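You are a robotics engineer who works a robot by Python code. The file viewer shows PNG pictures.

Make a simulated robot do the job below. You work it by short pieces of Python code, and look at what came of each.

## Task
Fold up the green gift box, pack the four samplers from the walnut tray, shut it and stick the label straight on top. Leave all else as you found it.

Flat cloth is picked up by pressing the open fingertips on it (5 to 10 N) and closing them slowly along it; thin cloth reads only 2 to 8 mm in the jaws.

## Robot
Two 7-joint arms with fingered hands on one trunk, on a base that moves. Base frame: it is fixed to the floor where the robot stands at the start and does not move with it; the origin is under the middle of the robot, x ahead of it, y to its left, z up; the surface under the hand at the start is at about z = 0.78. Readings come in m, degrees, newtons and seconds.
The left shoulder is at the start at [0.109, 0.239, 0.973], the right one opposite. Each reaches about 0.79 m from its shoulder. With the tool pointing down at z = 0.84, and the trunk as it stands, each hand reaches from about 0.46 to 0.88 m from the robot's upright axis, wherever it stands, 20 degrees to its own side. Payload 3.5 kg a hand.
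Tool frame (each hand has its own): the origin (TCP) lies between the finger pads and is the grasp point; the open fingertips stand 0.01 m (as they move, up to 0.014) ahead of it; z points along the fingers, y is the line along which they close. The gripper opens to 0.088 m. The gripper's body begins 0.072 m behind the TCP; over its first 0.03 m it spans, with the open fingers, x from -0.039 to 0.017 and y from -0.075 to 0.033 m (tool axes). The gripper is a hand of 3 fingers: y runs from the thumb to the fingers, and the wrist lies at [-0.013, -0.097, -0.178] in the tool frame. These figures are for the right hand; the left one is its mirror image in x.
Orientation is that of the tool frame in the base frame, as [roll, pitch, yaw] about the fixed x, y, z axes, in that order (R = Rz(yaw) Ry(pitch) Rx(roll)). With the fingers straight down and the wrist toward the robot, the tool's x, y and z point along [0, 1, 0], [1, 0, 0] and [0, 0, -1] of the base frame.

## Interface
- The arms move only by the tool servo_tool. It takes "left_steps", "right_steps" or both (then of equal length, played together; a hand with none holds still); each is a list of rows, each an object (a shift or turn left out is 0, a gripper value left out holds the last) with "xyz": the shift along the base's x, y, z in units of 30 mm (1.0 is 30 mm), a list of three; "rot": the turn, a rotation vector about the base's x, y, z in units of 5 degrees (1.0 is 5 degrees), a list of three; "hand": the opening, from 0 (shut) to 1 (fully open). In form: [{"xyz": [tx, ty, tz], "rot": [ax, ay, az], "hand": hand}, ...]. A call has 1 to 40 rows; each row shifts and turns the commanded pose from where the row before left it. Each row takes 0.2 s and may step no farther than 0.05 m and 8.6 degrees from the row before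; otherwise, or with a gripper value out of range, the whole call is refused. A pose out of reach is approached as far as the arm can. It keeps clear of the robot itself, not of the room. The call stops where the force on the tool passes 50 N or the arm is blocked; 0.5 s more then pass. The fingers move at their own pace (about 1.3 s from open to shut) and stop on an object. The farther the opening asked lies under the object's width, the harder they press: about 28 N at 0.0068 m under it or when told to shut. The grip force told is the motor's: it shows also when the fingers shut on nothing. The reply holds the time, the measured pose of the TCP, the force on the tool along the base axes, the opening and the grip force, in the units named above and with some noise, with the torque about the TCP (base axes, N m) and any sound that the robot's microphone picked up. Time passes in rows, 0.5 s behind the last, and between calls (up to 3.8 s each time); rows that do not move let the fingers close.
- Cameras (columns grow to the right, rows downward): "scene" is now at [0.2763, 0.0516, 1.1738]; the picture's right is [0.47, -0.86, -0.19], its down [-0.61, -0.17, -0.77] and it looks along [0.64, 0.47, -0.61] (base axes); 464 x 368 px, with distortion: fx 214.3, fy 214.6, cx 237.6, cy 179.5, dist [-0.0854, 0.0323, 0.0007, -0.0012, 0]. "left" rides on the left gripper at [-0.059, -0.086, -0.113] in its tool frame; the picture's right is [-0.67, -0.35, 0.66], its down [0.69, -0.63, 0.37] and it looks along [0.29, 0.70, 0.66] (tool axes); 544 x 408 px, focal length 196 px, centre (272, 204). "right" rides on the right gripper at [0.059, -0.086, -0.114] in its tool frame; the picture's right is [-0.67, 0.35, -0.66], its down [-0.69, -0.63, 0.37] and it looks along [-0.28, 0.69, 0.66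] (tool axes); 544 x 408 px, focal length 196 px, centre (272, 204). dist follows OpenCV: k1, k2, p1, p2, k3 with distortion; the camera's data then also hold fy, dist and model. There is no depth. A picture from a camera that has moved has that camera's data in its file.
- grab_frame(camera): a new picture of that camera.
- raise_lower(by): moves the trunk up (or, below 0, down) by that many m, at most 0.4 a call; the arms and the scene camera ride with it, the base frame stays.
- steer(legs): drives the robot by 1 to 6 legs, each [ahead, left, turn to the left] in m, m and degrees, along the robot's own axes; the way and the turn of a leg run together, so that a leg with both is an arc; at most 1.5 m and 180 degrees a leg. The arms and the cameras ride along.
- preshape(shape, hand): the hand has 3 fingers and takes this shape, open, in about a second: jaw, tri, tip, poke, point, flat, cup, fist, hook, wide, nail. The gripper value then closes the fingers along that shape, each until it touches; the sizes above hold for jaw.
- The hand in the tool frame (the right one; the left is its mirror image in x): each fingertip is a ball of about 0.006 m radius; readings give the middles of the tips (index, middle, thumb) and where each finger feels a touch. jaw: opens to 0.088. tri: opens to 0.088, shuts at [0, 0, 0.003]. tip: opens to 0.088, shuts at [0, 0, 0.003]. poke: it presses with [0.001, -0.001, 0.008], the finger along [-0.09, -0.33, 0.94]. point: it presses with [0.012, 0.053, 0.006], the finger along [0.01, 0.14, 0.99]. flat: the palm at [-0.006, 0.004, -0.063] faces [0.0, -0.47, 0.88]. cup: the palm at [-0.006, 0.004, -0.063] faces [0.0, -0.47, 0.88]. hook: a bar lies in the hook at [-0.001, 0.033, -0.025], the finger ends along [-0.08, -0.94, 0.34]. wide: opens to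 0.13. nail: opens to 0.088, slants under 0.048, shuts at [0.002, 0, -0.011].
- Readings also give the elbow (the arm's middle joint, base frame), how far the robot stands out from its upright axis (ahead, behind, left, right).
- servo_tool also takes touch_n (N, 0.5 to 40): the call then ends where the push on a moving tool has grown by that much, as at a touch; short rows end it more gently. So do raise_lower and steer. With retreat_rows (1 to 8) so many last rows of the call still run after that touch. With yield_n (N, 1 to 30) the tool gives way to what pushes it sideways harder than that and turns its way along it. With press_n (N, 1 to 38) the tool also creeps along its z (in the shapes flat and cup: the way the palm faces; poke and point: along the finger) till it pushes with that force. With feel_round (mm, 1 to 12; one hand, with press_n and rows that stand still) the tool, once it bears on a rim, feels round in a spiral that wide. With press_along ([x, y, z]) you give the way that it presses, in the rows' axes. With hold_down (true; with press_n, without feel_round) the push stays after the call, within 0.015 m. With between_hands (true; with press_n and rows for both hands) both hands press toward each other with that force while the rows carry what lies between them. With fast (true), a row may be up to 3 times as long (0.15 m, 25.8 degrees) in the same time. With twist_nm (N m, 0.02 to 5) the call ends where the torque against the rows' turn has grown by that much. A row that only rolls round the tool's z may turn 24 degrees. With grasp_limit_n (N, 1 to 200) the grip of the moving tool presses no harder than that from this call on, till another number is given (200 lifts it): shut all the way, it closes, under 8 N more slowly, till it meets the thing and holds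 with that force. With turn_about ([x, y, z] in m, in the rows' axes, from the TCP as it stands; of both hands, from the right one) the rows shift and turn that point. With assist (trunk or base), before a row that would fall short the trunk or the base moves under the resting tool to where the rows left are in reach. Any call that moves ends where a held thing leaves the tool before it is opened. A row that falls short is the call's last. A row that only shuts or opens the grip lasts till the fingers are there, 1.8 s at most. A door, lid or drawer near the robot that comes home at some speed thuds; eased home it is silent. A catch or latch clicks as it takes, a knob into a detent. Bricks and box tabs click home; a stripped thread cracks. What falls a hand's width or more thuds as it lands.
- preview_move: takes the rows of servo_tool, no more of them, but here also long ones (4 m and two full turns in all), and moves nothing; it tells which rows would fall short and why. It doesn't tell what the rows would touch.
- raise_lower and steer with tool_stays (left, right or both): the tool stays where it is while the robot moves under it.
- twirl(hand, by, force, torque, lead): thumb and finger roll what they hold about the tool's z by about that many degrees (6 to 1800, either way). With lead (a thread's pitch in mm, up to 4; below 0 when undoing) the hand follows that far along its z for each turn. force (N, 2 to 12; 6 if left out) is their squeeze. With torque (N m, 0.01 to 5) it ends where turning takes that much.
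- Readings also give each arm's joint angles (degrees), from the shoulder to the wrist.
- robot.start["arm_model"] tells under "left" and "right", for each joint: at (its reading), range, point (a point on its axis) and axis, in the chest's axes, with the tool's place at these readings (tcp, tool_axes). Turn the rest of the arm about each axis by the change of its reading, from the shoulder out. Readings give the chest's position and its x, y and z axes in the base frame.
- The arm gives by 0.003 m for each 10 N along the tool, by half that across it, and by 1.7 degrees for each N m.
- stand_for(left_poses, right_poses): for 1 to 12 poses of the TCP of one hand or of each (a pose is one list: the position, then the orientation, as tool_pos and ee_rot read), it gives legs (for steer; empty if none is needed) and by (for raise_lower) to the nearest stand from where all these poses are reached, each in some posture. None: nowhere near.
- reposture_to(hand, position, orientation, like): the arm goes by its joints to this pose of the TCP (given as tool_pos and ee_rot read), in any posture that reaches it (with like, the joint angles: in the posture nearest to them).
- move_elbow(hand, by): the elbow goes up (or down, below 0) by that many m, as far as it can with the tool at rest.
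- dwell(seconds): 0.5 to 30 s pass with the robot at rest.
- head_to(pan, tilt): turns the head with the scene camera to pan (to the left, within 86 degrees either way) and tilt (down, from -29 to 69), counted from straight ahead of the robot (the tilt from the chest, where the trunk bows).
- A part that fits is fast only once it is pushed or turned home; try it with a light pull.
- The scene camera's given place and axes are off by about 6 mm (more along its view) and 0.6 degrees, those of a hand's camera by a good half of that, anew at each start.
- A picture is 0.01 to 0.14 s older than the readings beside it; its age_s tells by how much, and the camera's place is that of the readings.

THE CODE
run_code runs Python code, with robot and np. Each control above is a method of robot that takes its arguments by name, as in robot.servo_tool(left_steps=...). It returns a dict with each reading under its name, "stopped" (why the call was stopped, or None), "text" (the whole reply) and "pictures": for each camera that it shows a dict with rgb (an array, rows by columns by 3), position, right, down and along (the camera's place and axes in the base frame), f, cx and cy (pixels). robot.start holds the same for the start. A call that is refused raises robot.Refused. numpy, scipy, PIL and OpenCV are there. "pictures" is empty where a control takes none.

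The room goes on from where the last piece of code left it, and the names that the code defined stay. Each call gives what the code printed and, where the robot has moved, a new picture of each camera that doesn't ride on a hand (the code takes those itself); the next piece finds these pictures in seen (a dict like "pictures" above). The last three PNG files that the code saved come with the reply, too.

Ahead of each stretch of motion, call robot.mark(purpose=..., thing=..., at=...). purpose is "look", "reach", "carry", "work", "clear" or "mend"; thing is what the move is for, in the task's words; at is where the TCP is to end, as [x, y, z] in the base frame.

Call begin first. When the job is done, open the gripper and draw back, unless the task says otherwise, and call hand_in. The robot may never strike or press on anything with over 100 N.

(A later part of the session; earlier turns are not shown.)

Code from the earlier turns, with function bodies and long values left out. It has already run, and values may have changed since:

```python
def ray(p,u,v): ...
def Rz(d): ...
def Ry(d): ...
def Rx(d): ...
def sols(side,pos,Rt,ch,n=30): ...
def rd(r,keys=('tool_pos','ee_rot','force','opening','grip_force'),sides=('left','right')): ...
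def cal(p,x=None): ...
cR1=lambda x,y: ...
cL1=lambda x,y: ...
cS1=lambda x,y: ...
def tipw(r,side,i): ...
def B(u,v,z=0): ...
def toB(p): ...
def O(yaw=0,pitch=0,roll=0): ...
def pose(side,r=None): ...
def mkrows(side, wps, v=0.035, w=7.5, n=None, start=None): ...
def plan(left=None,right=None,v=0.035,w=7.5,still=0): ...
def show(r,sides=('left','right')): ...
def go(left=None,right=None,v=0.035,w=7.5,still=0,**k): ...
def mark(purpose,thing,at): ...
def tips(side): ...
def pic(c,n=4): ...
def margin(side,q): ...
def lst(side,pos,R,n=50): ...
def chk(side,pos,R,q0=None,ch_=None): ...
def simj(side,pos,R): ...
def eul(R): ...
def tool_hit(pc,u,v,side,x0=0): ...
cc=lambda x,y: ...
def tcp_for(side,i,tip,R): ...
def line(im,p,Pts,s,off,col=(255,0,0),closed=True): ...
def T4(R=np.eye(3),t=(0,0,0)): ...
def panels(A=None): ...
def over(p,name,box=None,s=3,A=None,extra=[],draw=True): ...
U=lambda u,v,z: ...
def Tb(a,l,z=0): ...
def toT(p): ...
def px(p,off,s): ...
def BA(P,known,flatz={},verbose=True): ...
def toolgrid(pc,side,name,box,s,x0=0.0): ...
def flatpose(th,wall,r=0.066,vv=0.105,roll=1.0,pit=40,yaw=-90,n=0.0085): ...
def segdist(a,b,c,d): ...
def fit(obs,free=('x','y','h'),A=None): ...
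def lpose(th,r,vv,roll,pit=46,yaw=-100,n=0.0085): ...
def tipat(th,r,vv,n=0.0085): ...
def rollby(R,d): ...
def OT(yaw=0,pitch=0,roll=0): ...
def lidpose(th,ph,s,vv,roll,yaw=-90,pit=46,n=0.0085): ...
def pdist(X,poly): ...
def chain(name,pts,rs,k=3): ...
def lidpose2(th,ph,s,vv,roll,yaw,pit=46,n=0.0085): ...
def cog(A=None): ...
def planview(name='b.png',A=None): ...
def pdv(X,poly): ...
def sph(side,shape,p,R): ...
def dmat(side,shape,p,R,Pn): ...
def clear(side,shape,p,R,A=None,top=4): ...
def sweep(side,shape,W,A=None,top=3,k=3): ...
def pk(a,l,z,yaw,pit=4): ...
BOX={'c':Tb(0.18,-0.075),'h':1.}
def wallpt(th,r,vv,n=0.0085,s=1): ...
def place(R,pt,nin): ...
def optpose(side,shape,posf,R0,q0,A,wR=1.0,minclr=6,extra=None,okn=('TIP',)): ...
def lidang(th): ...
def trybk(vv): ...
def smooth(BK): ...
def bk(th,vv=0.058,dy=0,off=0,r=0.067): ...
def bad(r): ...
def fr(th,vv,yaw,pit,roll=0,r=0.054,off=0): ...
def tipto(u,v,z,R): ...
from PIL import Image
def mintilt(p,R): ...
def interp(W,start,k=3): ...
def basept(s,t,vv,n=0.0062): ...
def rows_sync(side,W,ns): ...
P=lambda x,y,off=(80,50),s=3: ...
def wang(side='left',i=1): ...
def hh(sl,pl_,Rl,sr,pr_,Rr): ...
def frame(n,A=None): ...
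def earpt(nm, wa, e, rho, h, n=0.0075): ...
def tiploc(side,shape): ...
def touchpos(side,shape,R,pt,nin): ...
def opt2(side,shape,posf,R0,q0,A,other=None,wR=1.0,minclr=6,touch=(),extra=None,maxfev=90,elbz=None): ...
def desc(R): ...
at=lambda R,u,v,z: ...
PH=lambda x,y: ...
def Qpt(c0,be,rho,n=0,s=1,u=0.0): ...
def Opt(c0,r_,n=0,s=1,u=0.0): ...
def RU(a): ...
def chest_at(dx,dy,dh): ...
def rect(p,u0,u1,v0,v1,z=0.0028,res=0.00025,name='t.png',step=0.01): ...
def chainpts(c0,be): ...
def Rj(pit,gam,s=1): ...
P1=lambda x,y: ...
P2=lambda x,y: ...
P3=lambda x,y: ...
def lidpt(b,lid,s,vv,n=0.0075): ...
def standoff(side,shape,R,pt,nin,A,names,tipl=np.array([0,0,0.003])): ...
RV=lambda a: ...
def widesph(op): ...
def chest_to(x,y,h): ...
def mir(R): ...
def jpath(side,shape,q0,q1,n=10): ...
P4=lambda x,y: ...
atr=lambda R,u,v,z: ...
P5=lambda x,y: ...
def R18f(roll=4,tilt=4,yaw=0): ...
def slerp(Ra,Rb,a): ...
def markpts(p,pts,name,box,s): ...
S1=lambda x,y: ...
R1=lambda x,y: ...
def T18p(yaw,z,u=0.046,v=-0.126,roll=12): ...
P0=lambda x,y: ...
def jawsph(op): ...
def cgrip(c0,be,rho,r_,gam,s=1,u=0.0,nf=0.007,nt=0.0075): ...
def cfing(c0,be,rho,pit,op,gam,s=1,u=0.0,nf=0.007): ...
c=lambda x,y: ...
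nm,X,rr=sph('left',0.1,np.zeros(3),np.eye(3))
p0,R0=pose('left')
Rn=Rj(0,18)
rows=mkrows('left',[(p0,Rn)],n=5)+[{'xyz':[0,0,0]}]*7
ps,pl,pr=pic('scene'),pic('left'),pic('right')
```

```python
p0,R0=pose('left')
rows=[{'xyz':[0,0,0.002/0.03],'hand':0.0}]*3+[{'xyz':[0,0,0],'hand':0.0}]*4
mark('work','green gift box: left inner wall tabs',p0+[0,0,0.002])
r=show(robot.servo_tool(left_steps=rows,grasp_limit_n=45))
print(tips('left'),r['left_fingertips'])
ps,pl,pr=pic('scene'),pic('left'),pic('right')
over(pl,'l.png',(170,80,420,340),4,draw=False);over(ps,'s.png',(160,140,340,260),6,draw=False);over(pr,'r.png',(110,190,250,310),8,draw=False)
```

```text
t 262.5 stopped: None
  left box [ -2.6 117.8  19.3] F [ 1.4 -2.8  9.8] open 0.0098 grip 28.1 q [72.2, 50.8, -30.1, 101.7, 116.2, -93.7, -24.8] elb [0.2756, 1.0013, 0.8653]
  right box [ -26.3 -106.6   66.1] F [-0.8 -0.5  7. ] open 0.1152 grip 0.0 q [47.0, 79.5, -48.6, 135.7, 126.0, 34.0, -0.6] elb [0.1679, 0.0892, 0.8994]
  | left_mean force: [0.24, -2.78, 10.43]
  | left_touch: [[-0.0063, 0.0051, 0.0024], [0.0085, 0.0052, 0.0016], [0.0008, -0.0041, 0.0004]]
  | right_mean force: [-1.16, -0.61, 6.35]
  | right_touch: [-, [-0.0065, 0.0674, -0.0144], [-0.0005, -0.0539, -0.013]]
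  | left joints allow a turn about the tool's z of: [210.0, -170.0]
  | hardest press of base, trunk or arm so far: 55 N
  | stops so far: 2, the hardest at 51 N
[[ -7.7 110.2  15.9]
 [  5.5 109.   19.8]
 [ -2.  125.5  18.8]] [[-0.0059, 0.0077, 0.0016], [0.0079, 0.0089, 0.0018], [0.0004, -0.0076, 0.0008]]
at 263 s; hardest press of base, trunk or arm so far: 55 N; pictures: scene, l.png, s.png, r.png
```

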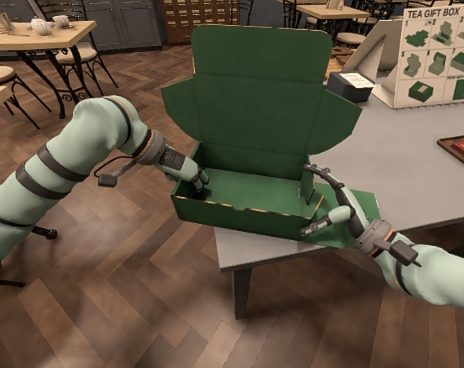

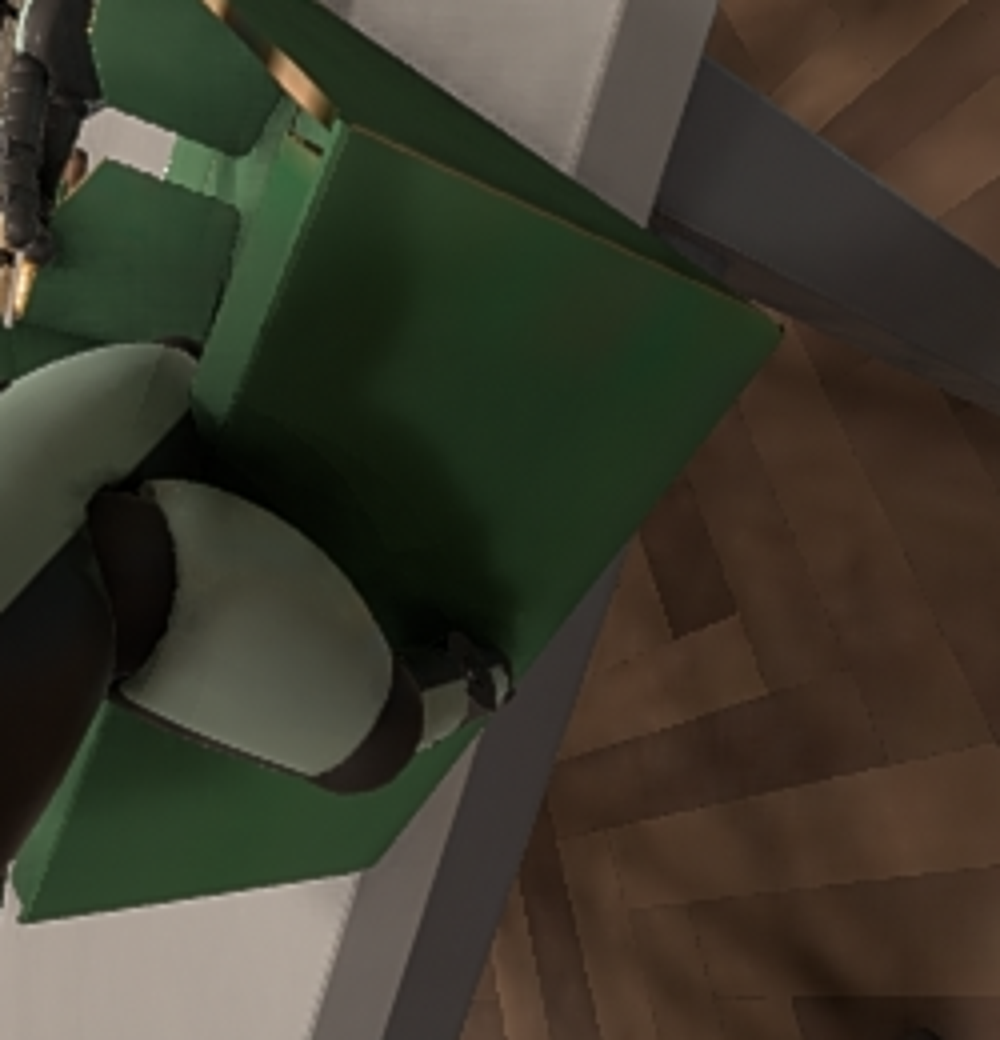

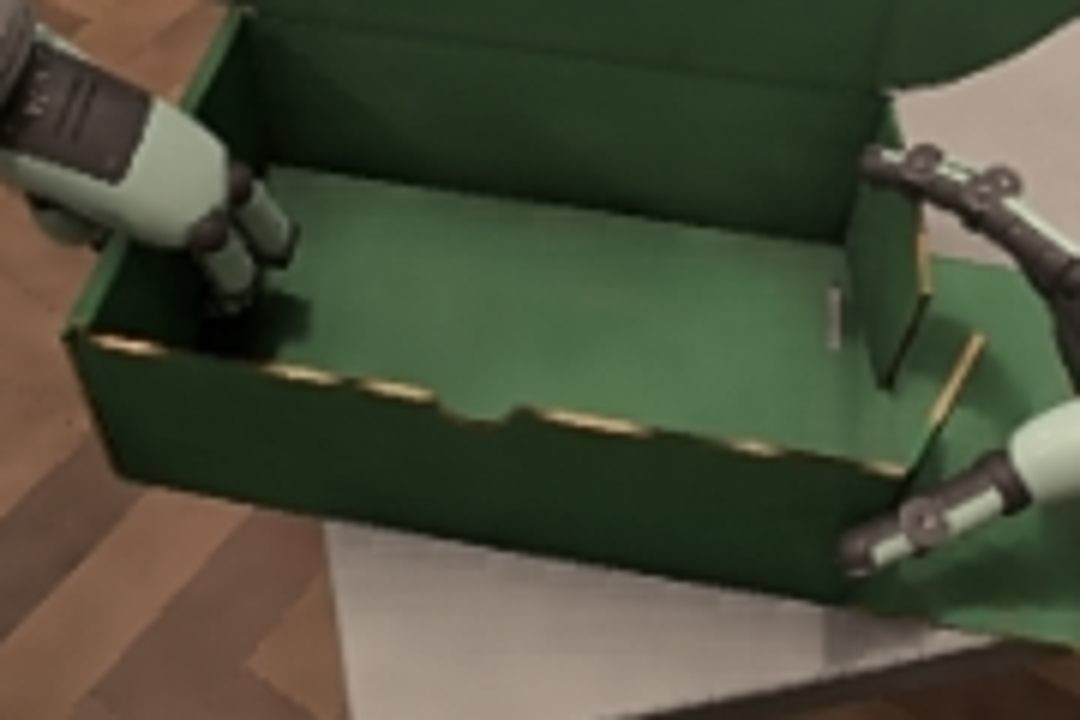

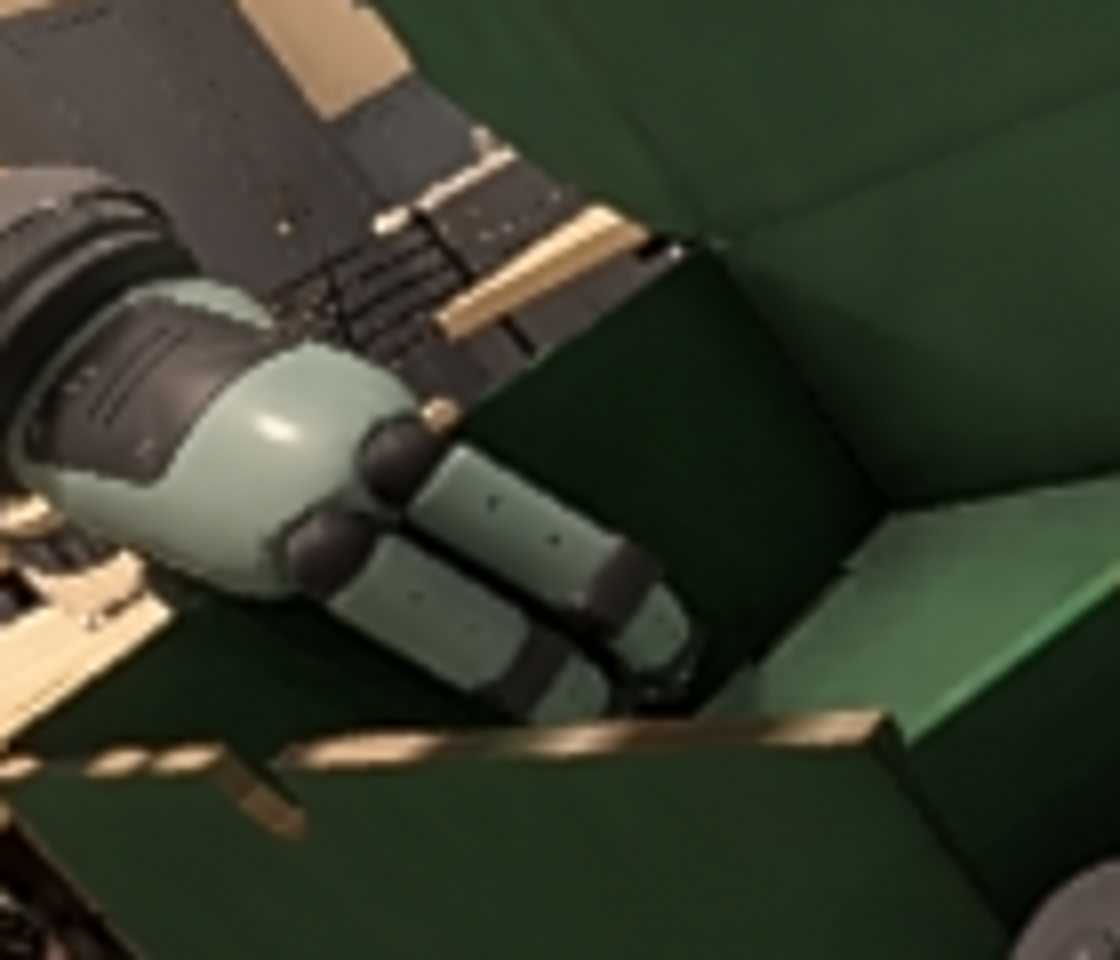

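```python
ps=pic('scene',24);pr=pic('right',16);pl=pic('left',12)
def enh(p,name,box,s,gain=2.2,gam=0.75):
    im=np.array(Image.fromarray(p['rgb']).crop(box).resize(((box[2]-box[0])*s,(box[3]-box[1])*s),Image.BICUBIC)).astype(float)/255
    im=np.clip((im*gain)**gam,0,1); Image.fromarray((im*255).astype(np.uint8)).save(name)
enh(ps,'s.png',(165,135,235,225),12);enh(ps,'s2.png',(270,145,340,250),10);enh(pr,'r.png',(180,205,250,290),12)
print(np.round(toB(ps['position'])*1000),np.round(toB(pr['position'])*1000),np.round(toB(pl['position'])*1000))
```

```text
[-276.  -41.  373.] [-121. -211.  124.] [-92. 197. 112.]
at 263 s; hardest press of base, trunk or arm so far: 55 N; pictures: s.png, s2.png, r.png
```

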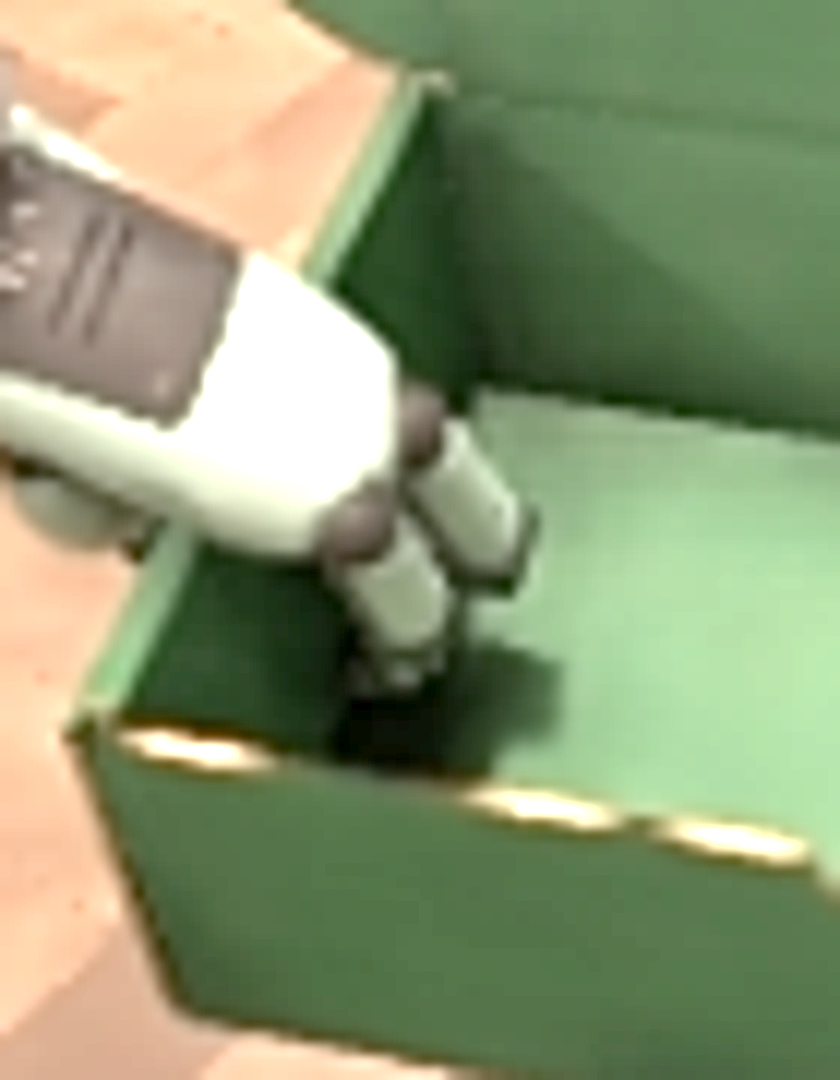

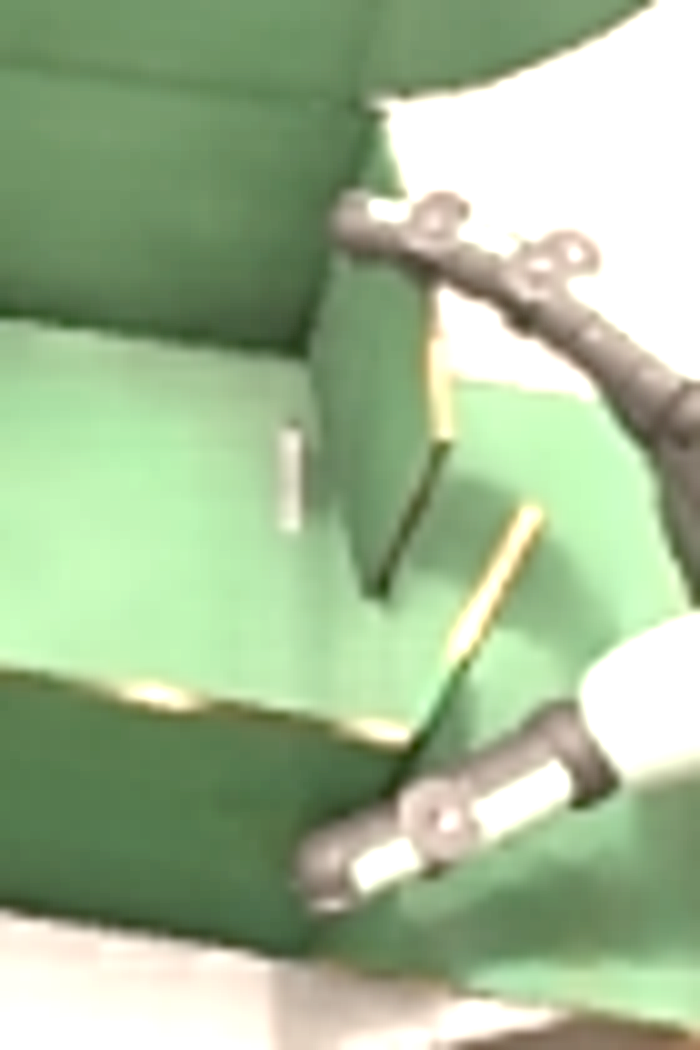

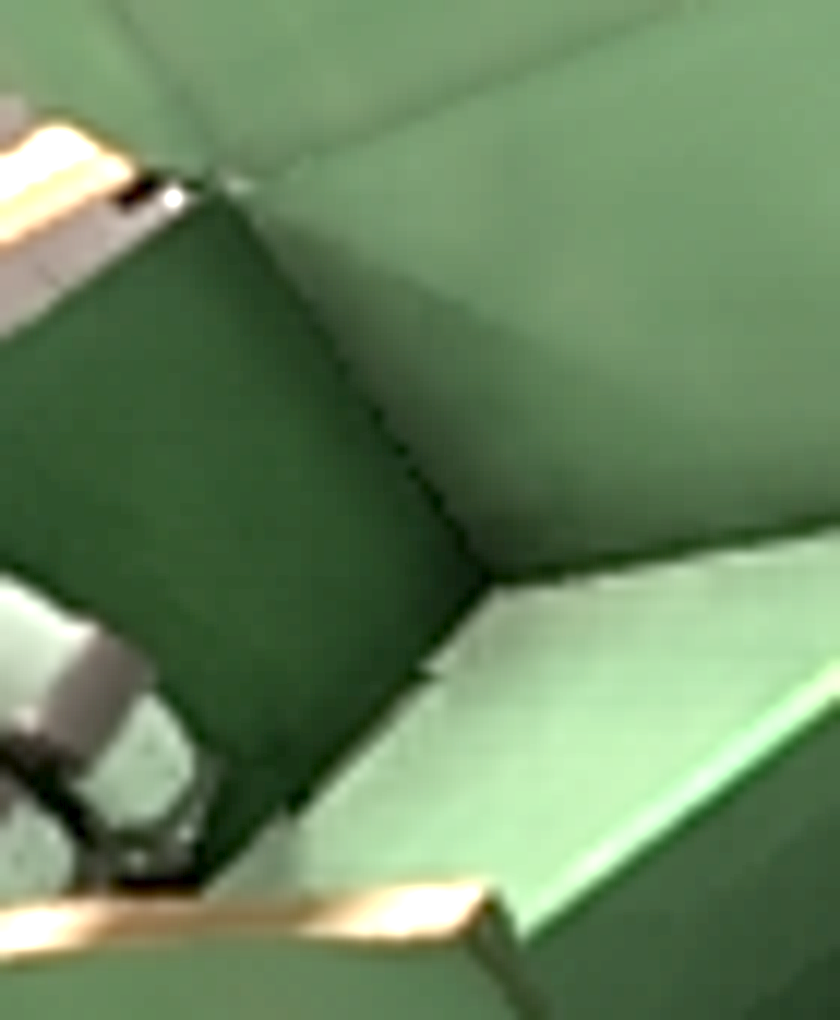

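```python
print({k:len(v) for k,v in panels().items()})
def onplane(p,x,y,ax,val):
    d=Rz(BOX['h']).T@ray(p,x,y); o=toB(p['position']); return np.round((o+d*(val-o[ax])/d[ax])*1000,1)
a=lambda x,y:(165+(x+.5)/12-.5,135+(y+.5)/12-.5); b=lambda x,y:(270+(x+.5)/10-.5,145+(y+.5)/10-.5); c=lambda x,y:(180+(x+.5)/12-.5,205+(y+.5)/12-.5)
print('scene: base back-left visible',onplane(ps,*a(480,390),2,0.0028),onplane(ps,*a(480,390),2,0.006))
print('scene: base back-right',onplane(ps,*b(307,357),2,0.0028))
print('scene: slot r',onplane(ps,*b(291,425),2,0.001),onplane(ps,*b(290,532),2,0.002), 'edges',onplane(ps,*b(279,480),2,0.002),onplane(ps,*b(303,480),2,0.001))
print('scene: front-left bottom',onplane(ps,*a(180,1015),2,0.0),'front-right bottom',onplane(ps,*b(305,958),2,0.0))
print('scene: strip front outer/inner',onplane(ps,*a(72,722),2,0.080),onplane(ps,*a(118,712),2,0.083),'back',onplane(ps,*a(402,80),2,0.080),onplane(ps,*a(428,85),2,0.083))
print('scene: wall foot near front',onplane(ps,*a(338,720),2,0.005))
for nm,xy in [('corner',(492,583)),('tab back',(436,674)),('tab front',(292,822)),('edge',(418,668)),('edge2',(205,890)),('back edge',(838,530))]:
    print('right',nm,onplane(pr,*c(*xy),2,0.0028),onplane(pr,*c(*xy),1,0.112))
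print('right top corner',onplane(pr,*c(218,190),1,0.112),onplane(pr,*c(0,338),1,0.112))
```

```text
{'base': 4, 'slotl0': 4, 'slotl1': 4, 'slotr0': 4, 'slotr1': 4, 'f': 4, 'b': 4, 'lid': 4, 'tk': 4, 'efl': 5, 'ebl': 5, 'ol': 4, 'il': 4, 'dl': 6, 'efr': 5, 'ebr': 5, 'or': 4, 'ir': 4, 'dr': 6}
scene: base back-left visible [ 74.7 114.4   2.8] [ 71.7 113.    6. ]
scene: base back-right [  78.  -117.3    2.8]
scene: slot r [  57.8 -114.2    1. ] [  25.9 -114.3    2. ] edges [  40.1 -111.6    2. ] [  42.1 -117.1    1. ]
scene: front-left bottom [-75.8 120.2   0. ] front-right bottom [ -74.  -119.6    0. ]
scene: strip front outer/inner [-75.7 119.6  80. ] [-74.7 112.1  83. ] back [ 76.3 120.8  80. ] [ 72.3 114.   83. ]
scene: wall foot near front [-14. 113.   5.]
right corner [ 83.8 130.8   2.8] [ 72.5 112.    9.5]
right tab back [ 60.  119.1   2.8] [ 56.1 112.    5.4]
right tab front [ 28.3 118.3   2.8] [ 25.5 112.    5.1]
right edge [ 62.4 126.9   2.8] [ 54.3 112.    8.1]
right edge2 [ 15.4 124.1   2.8] [ 10.5 112.    7.2]
right back edge [80.4 42.7  2.8] [135.4 112.  -30.3]
right top corner [ 71.9 112.   84.7] [ 32.2 112.   85.3]
at 263 s; hardest press of base, trunk or arm so far: 55 N; pictures: none, as the robot has not moved
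```

```python
p0,R0=pose('left')
rows=[{'xyz':[0,0,0],'hand':0.0}]*9
mark('work','green gift box: left inner wall tabs',p0-[0,0,0.004])
r=show(robot.servo_tool(left_steps=rows,press_n=35,press_along=[0,0,-1],grasp_limit_n=7))
print(tips('left'),r['left_fingertips'],r['left_wrist_torque'])
ps,pl,pr=pic('scene',8),pic('left'),pic('right',8)
over(pl,'l.png',(170,80,420,340),4,draw=False);enh(ps,'s.png',(165,135,235,225),10);enh(pr,'r.png',(180,205,250,290),12)
```

```text
t 264.5 stopped: None
  left box [ -4.4 115.7  14.7] F [-0.2 -4.  34.3] open 0.011 grip 7.7 q [72.2, 50.4, -30.8, 100.8, 116.2, -93.8, -24.8] elb [0.2797, 1.0018, 0.8682]
  right box [ -25.  -107.3   66. ] F [-1.1  0.4  9.1] open 0.1147 grip 0.7 q [47.1, 79.1, -48.7, 135.2, 125.8, 33.8, -0.7] elb [0.1684, 0.0891, 0.9024]
  | left_mean force: [0.81, -3.0, 30.33]
  | left_touch: [[-0.005, 0.0043, 0.0011], [0.009, 0.0044, 0.0011], [0.0008, -0.0059, 0.0021]]
  | right_mean force: [-0.27, -0.19, 8.07]
  | right_touch: [-, [-0.0051, 0.0669, -0.0137], [-0.001, -0.0541, -0.0122]]
  | left joints allow a turn about the tool's z of: [210.0, -170.0]
  | hardest press of base, trunk or arm so far: 55 N
  | stops so far: 2, the hardest at 51 N
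[[ -8.2 108.3  11.4]
 [  5.5 106.6  15.1]
 [ -2.3 126.1  13.4]] [[-0.0045, 0.0074, 0.0019], [0.0097, 0.0091, 0.0023], [0.0016, -0.0104, 0.0021]] [0.61, 0.7, 0.24]
at 265 s; hardest press of base, trunk or arm so far: 55 N; pictures: scene, l.png, s.png, r.png
```

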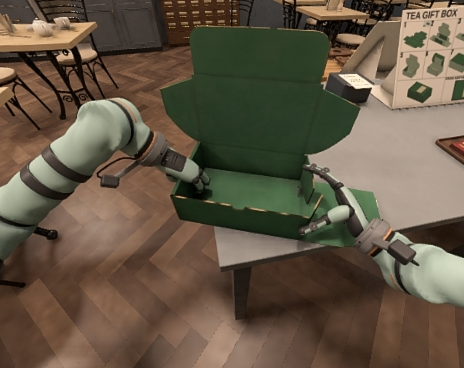

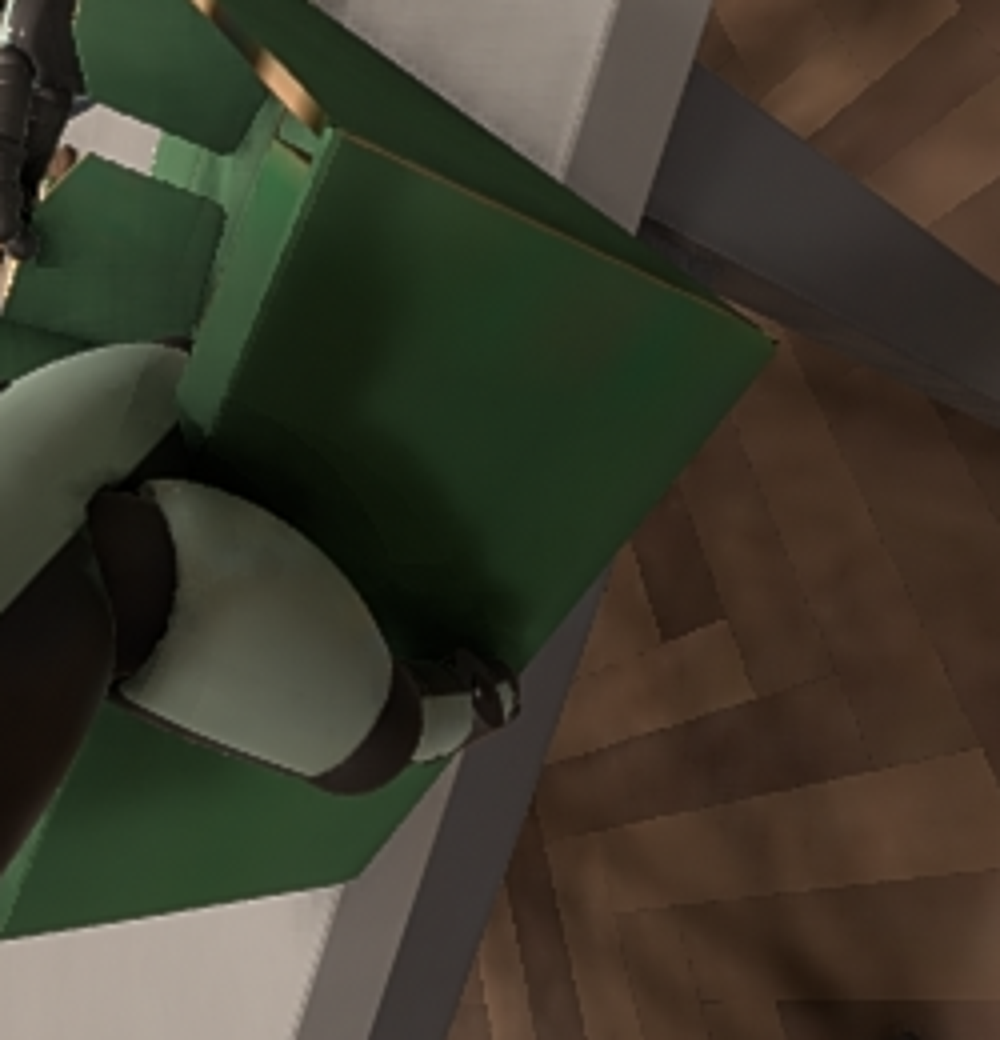

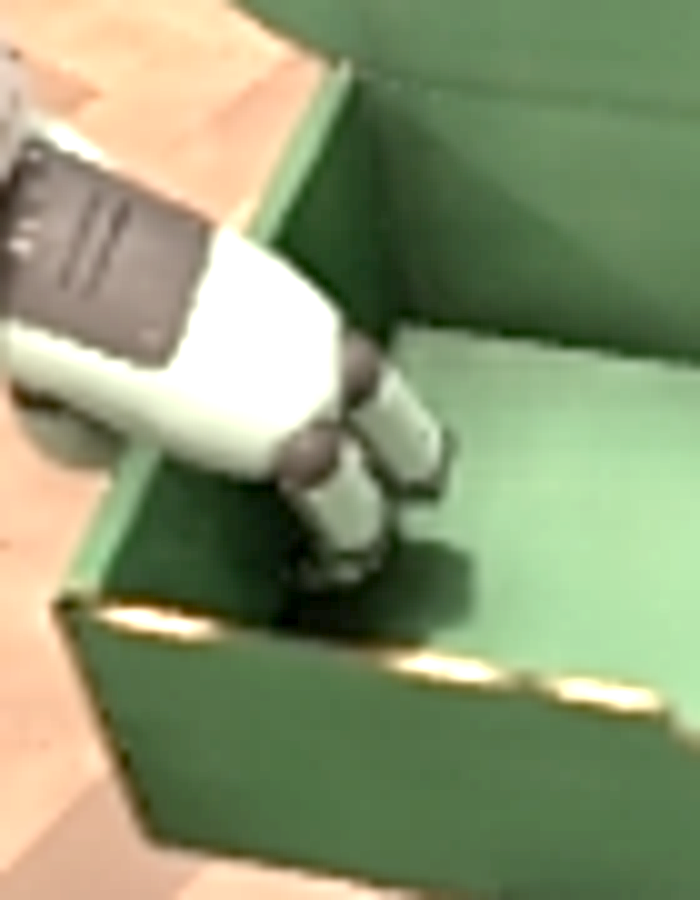

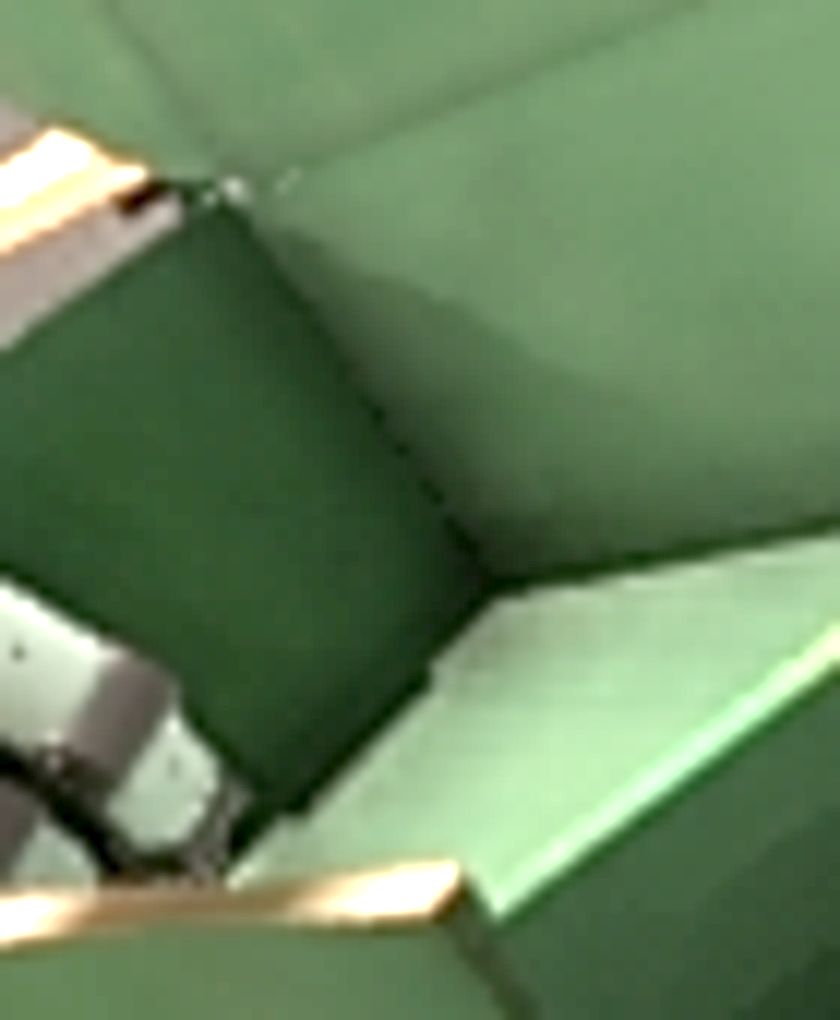

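```python
p0,R0=pose('left')
rows=[{'xyz':[0,0,0],'hand':0.0}]*10
mark('work','green gift box: left inner wall tabs',p0+[0,0,0.004])
r=show(robot.servo_tool(left_steps=rows,press_n=1,press_along=[0,0,-1],grasp_limit_n=200))
print(tips('left'),r['left_fingertips'],r['left_wrist_torque'])
ps,pl,pr=pic('scene',16),pic('left'),pic('right',12)
over(pl,'l.png',(170,80,420,340),4,draw=False);enh(ps,'s.png',(165,135,235,225),12);enh(pr,'r.png',(180,205,250,290),12)
```

```text
t 267.0 stopped: None
  left box [ -1.7 118.7  17.3] F [ 1.  -2.6 -0.2] open 0.007 grip 28.2 q [72.6, 51.1, -30.7, 101.5, 116.6, -93.9, -24.5] elb [0.2769, 1.0045, 0.8688]
  right box [ -24.3 -106.    66.3] F [-0.3 -1.   7.7] open 0.1145 grip 0.9 q [47.0, 79.5, -48.6, 135.9, 125.9, 34.2, -0.8] elb [0.1682, 0.0891, 0.9011]
  | left_mean force: [-0.06, -2.91, 4.95]
  | left_touch: [[-0.0045, 0.0039, 0.0021], [0.007, 0.0043, 0.0017], [0.0013, -0.0053, 0.0015]]
  | right_mean force: [-1.12, -0.1, 7.04]
  | right_touch: [-, [-0.0058, 0.0671, -0.0135], [-0.0009, -0.054, -0.011]]
  | left joints allow a turn about the tool's z of: [210.0, -170.0]
  | hardest press of base, trunk or arm so far: 55 N
  | stops so far: 2, the hardest at 51 N
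[[ -5.1 111.2  14. ]
 [  5.5 110.3  17.5]
 [  0.3 126.2  15.5]] [[-0.0042, 0.0076, 0.002], [0.007, 0.0084, 0.0017], [0.0013, -0.0074, 0.0025]] [0.4, 0.27, 0.14]
at 267 s; hardest press of base, trunk or arm so far: 55 N; pictures: scene, l.png, s.png, r.png
```

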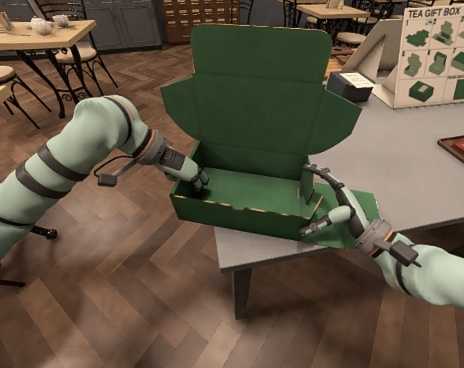

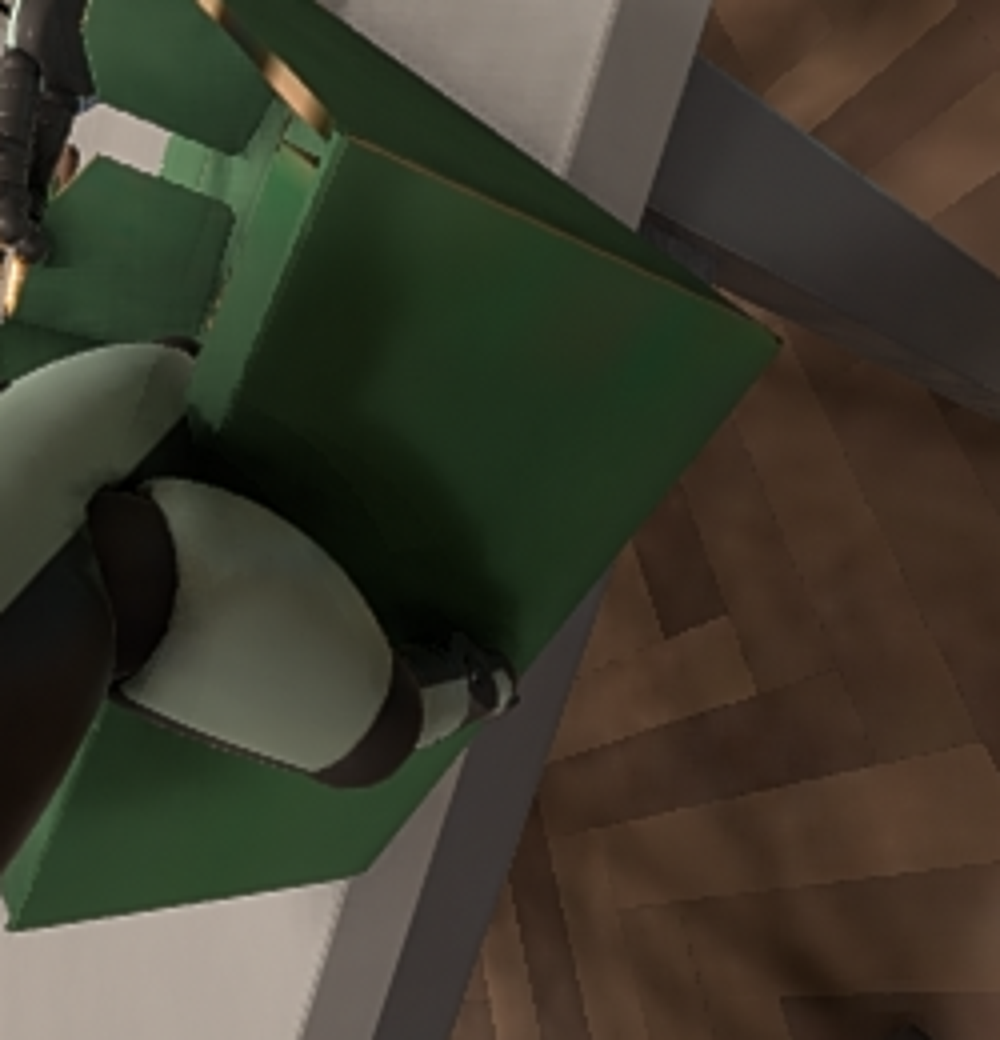

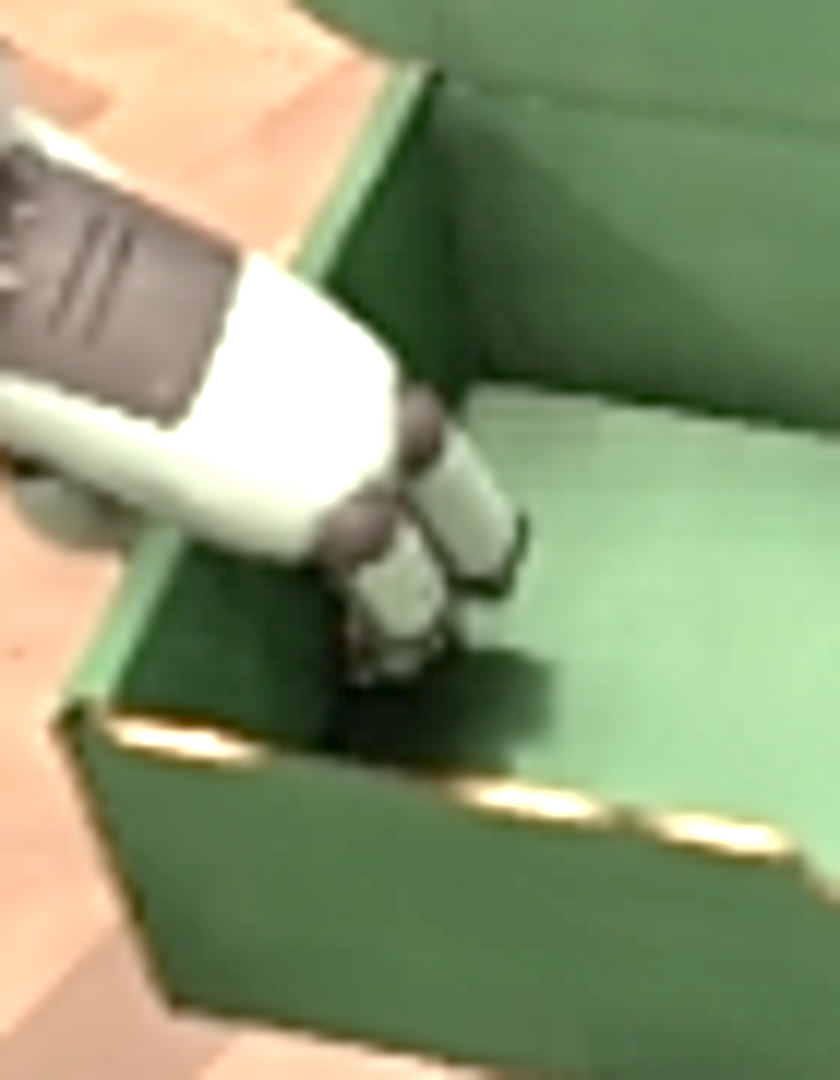

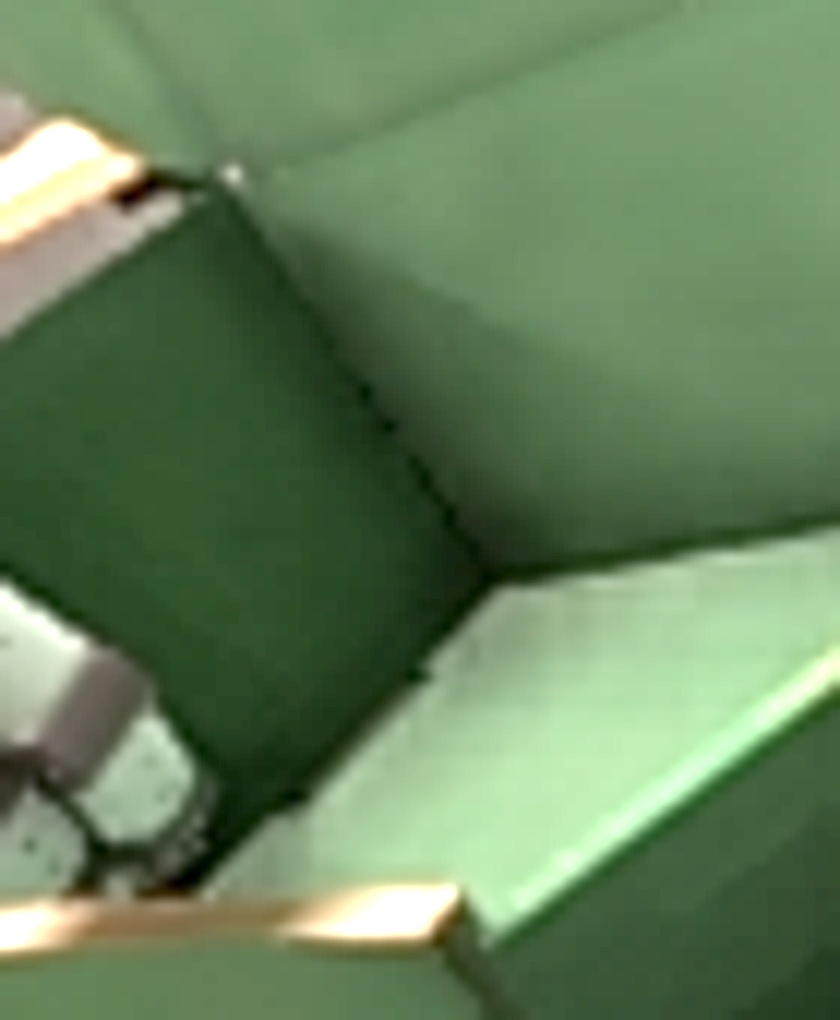

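```python
p0,R0=pose('left')
rows=[{'xyz':[0,0,0],'hand':0.0}]*8
mark('work','green gift box: left inner wall tabs',p0-[0,0,0.004])
r=show(robot.servo_tool(left_steps=rows,press_n=32,press_along=[0,0,-1]))
print(tips('left'),r['left_fingertips'],r['left_wrist_torque'])
ps,pl,pr=pic('scene',16),pic('left'),pic('right',12)
over(pl,'l.png',(170,80,420,340),4,draw=False);enh(ps,'s.png',(165,135,235,225),12);enh(pr,'r.png',(180,205,250,290),12)
```

```text
t 268.3 stopped: stopped in row 5 (right hand): the held thing left the tool; the commanded pose is now the measured one
  left box [ -1.4 119.3  17.4] F [ 1.5 -1.9  5.9] open 0.0071 grip 27.6 q [73.2, 51.1, -31.4, 101.1, 116.7, -94.0, -23.8] elb [0.2781, 1.0032, 0.872]
  right box [ -22.7 -104.4   66.5] F [-0.1 -0.3  5.6] open 0.1201 grip 0.0 q [46.9, 79.3, -48.3, 135.7, 125.1, 34.2, -1.0] elb [0.1655, 0.0914, 0.9001]
  | left_mean force: [4.15, -1.61, 17.86]
  | left_touch: [[-0.0029, 0.0039, 0.0029], [0.0082, 0.0035, 0.0017], [0.0013, -0.0047, 0.0022]]
  | right_mean force: [-0.11, 0.18, 7.37]
  | right_touch: [-, [-0.0099, 0.067, -0.014], -]
  | left joints allow a turn about the tool's z of: [210.0, -170.0]
  | hardest press of base, trunk or arm so far: 55 N
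  | stops so far: 2, the hardest at 51 N
  | stopped in row 5 (right hand): the held thing left the tool; the commanded pose is now the measured one
[[ -4.2 112.1  15. ]
 [  5.9 111.   17.5]
 [  0.5 126.8  15.6]] [[-0.0034, 0.0072, 0.0013], [0.007, 0.0084, 0.0017], [0.0013, -0.0074, 0.0025]] [0.26, 0.22, 0.1]
at 268 s; hardest press of base, trunk or arm so far: 55 N; pictures: scene, l.png, s.png, r.png
```

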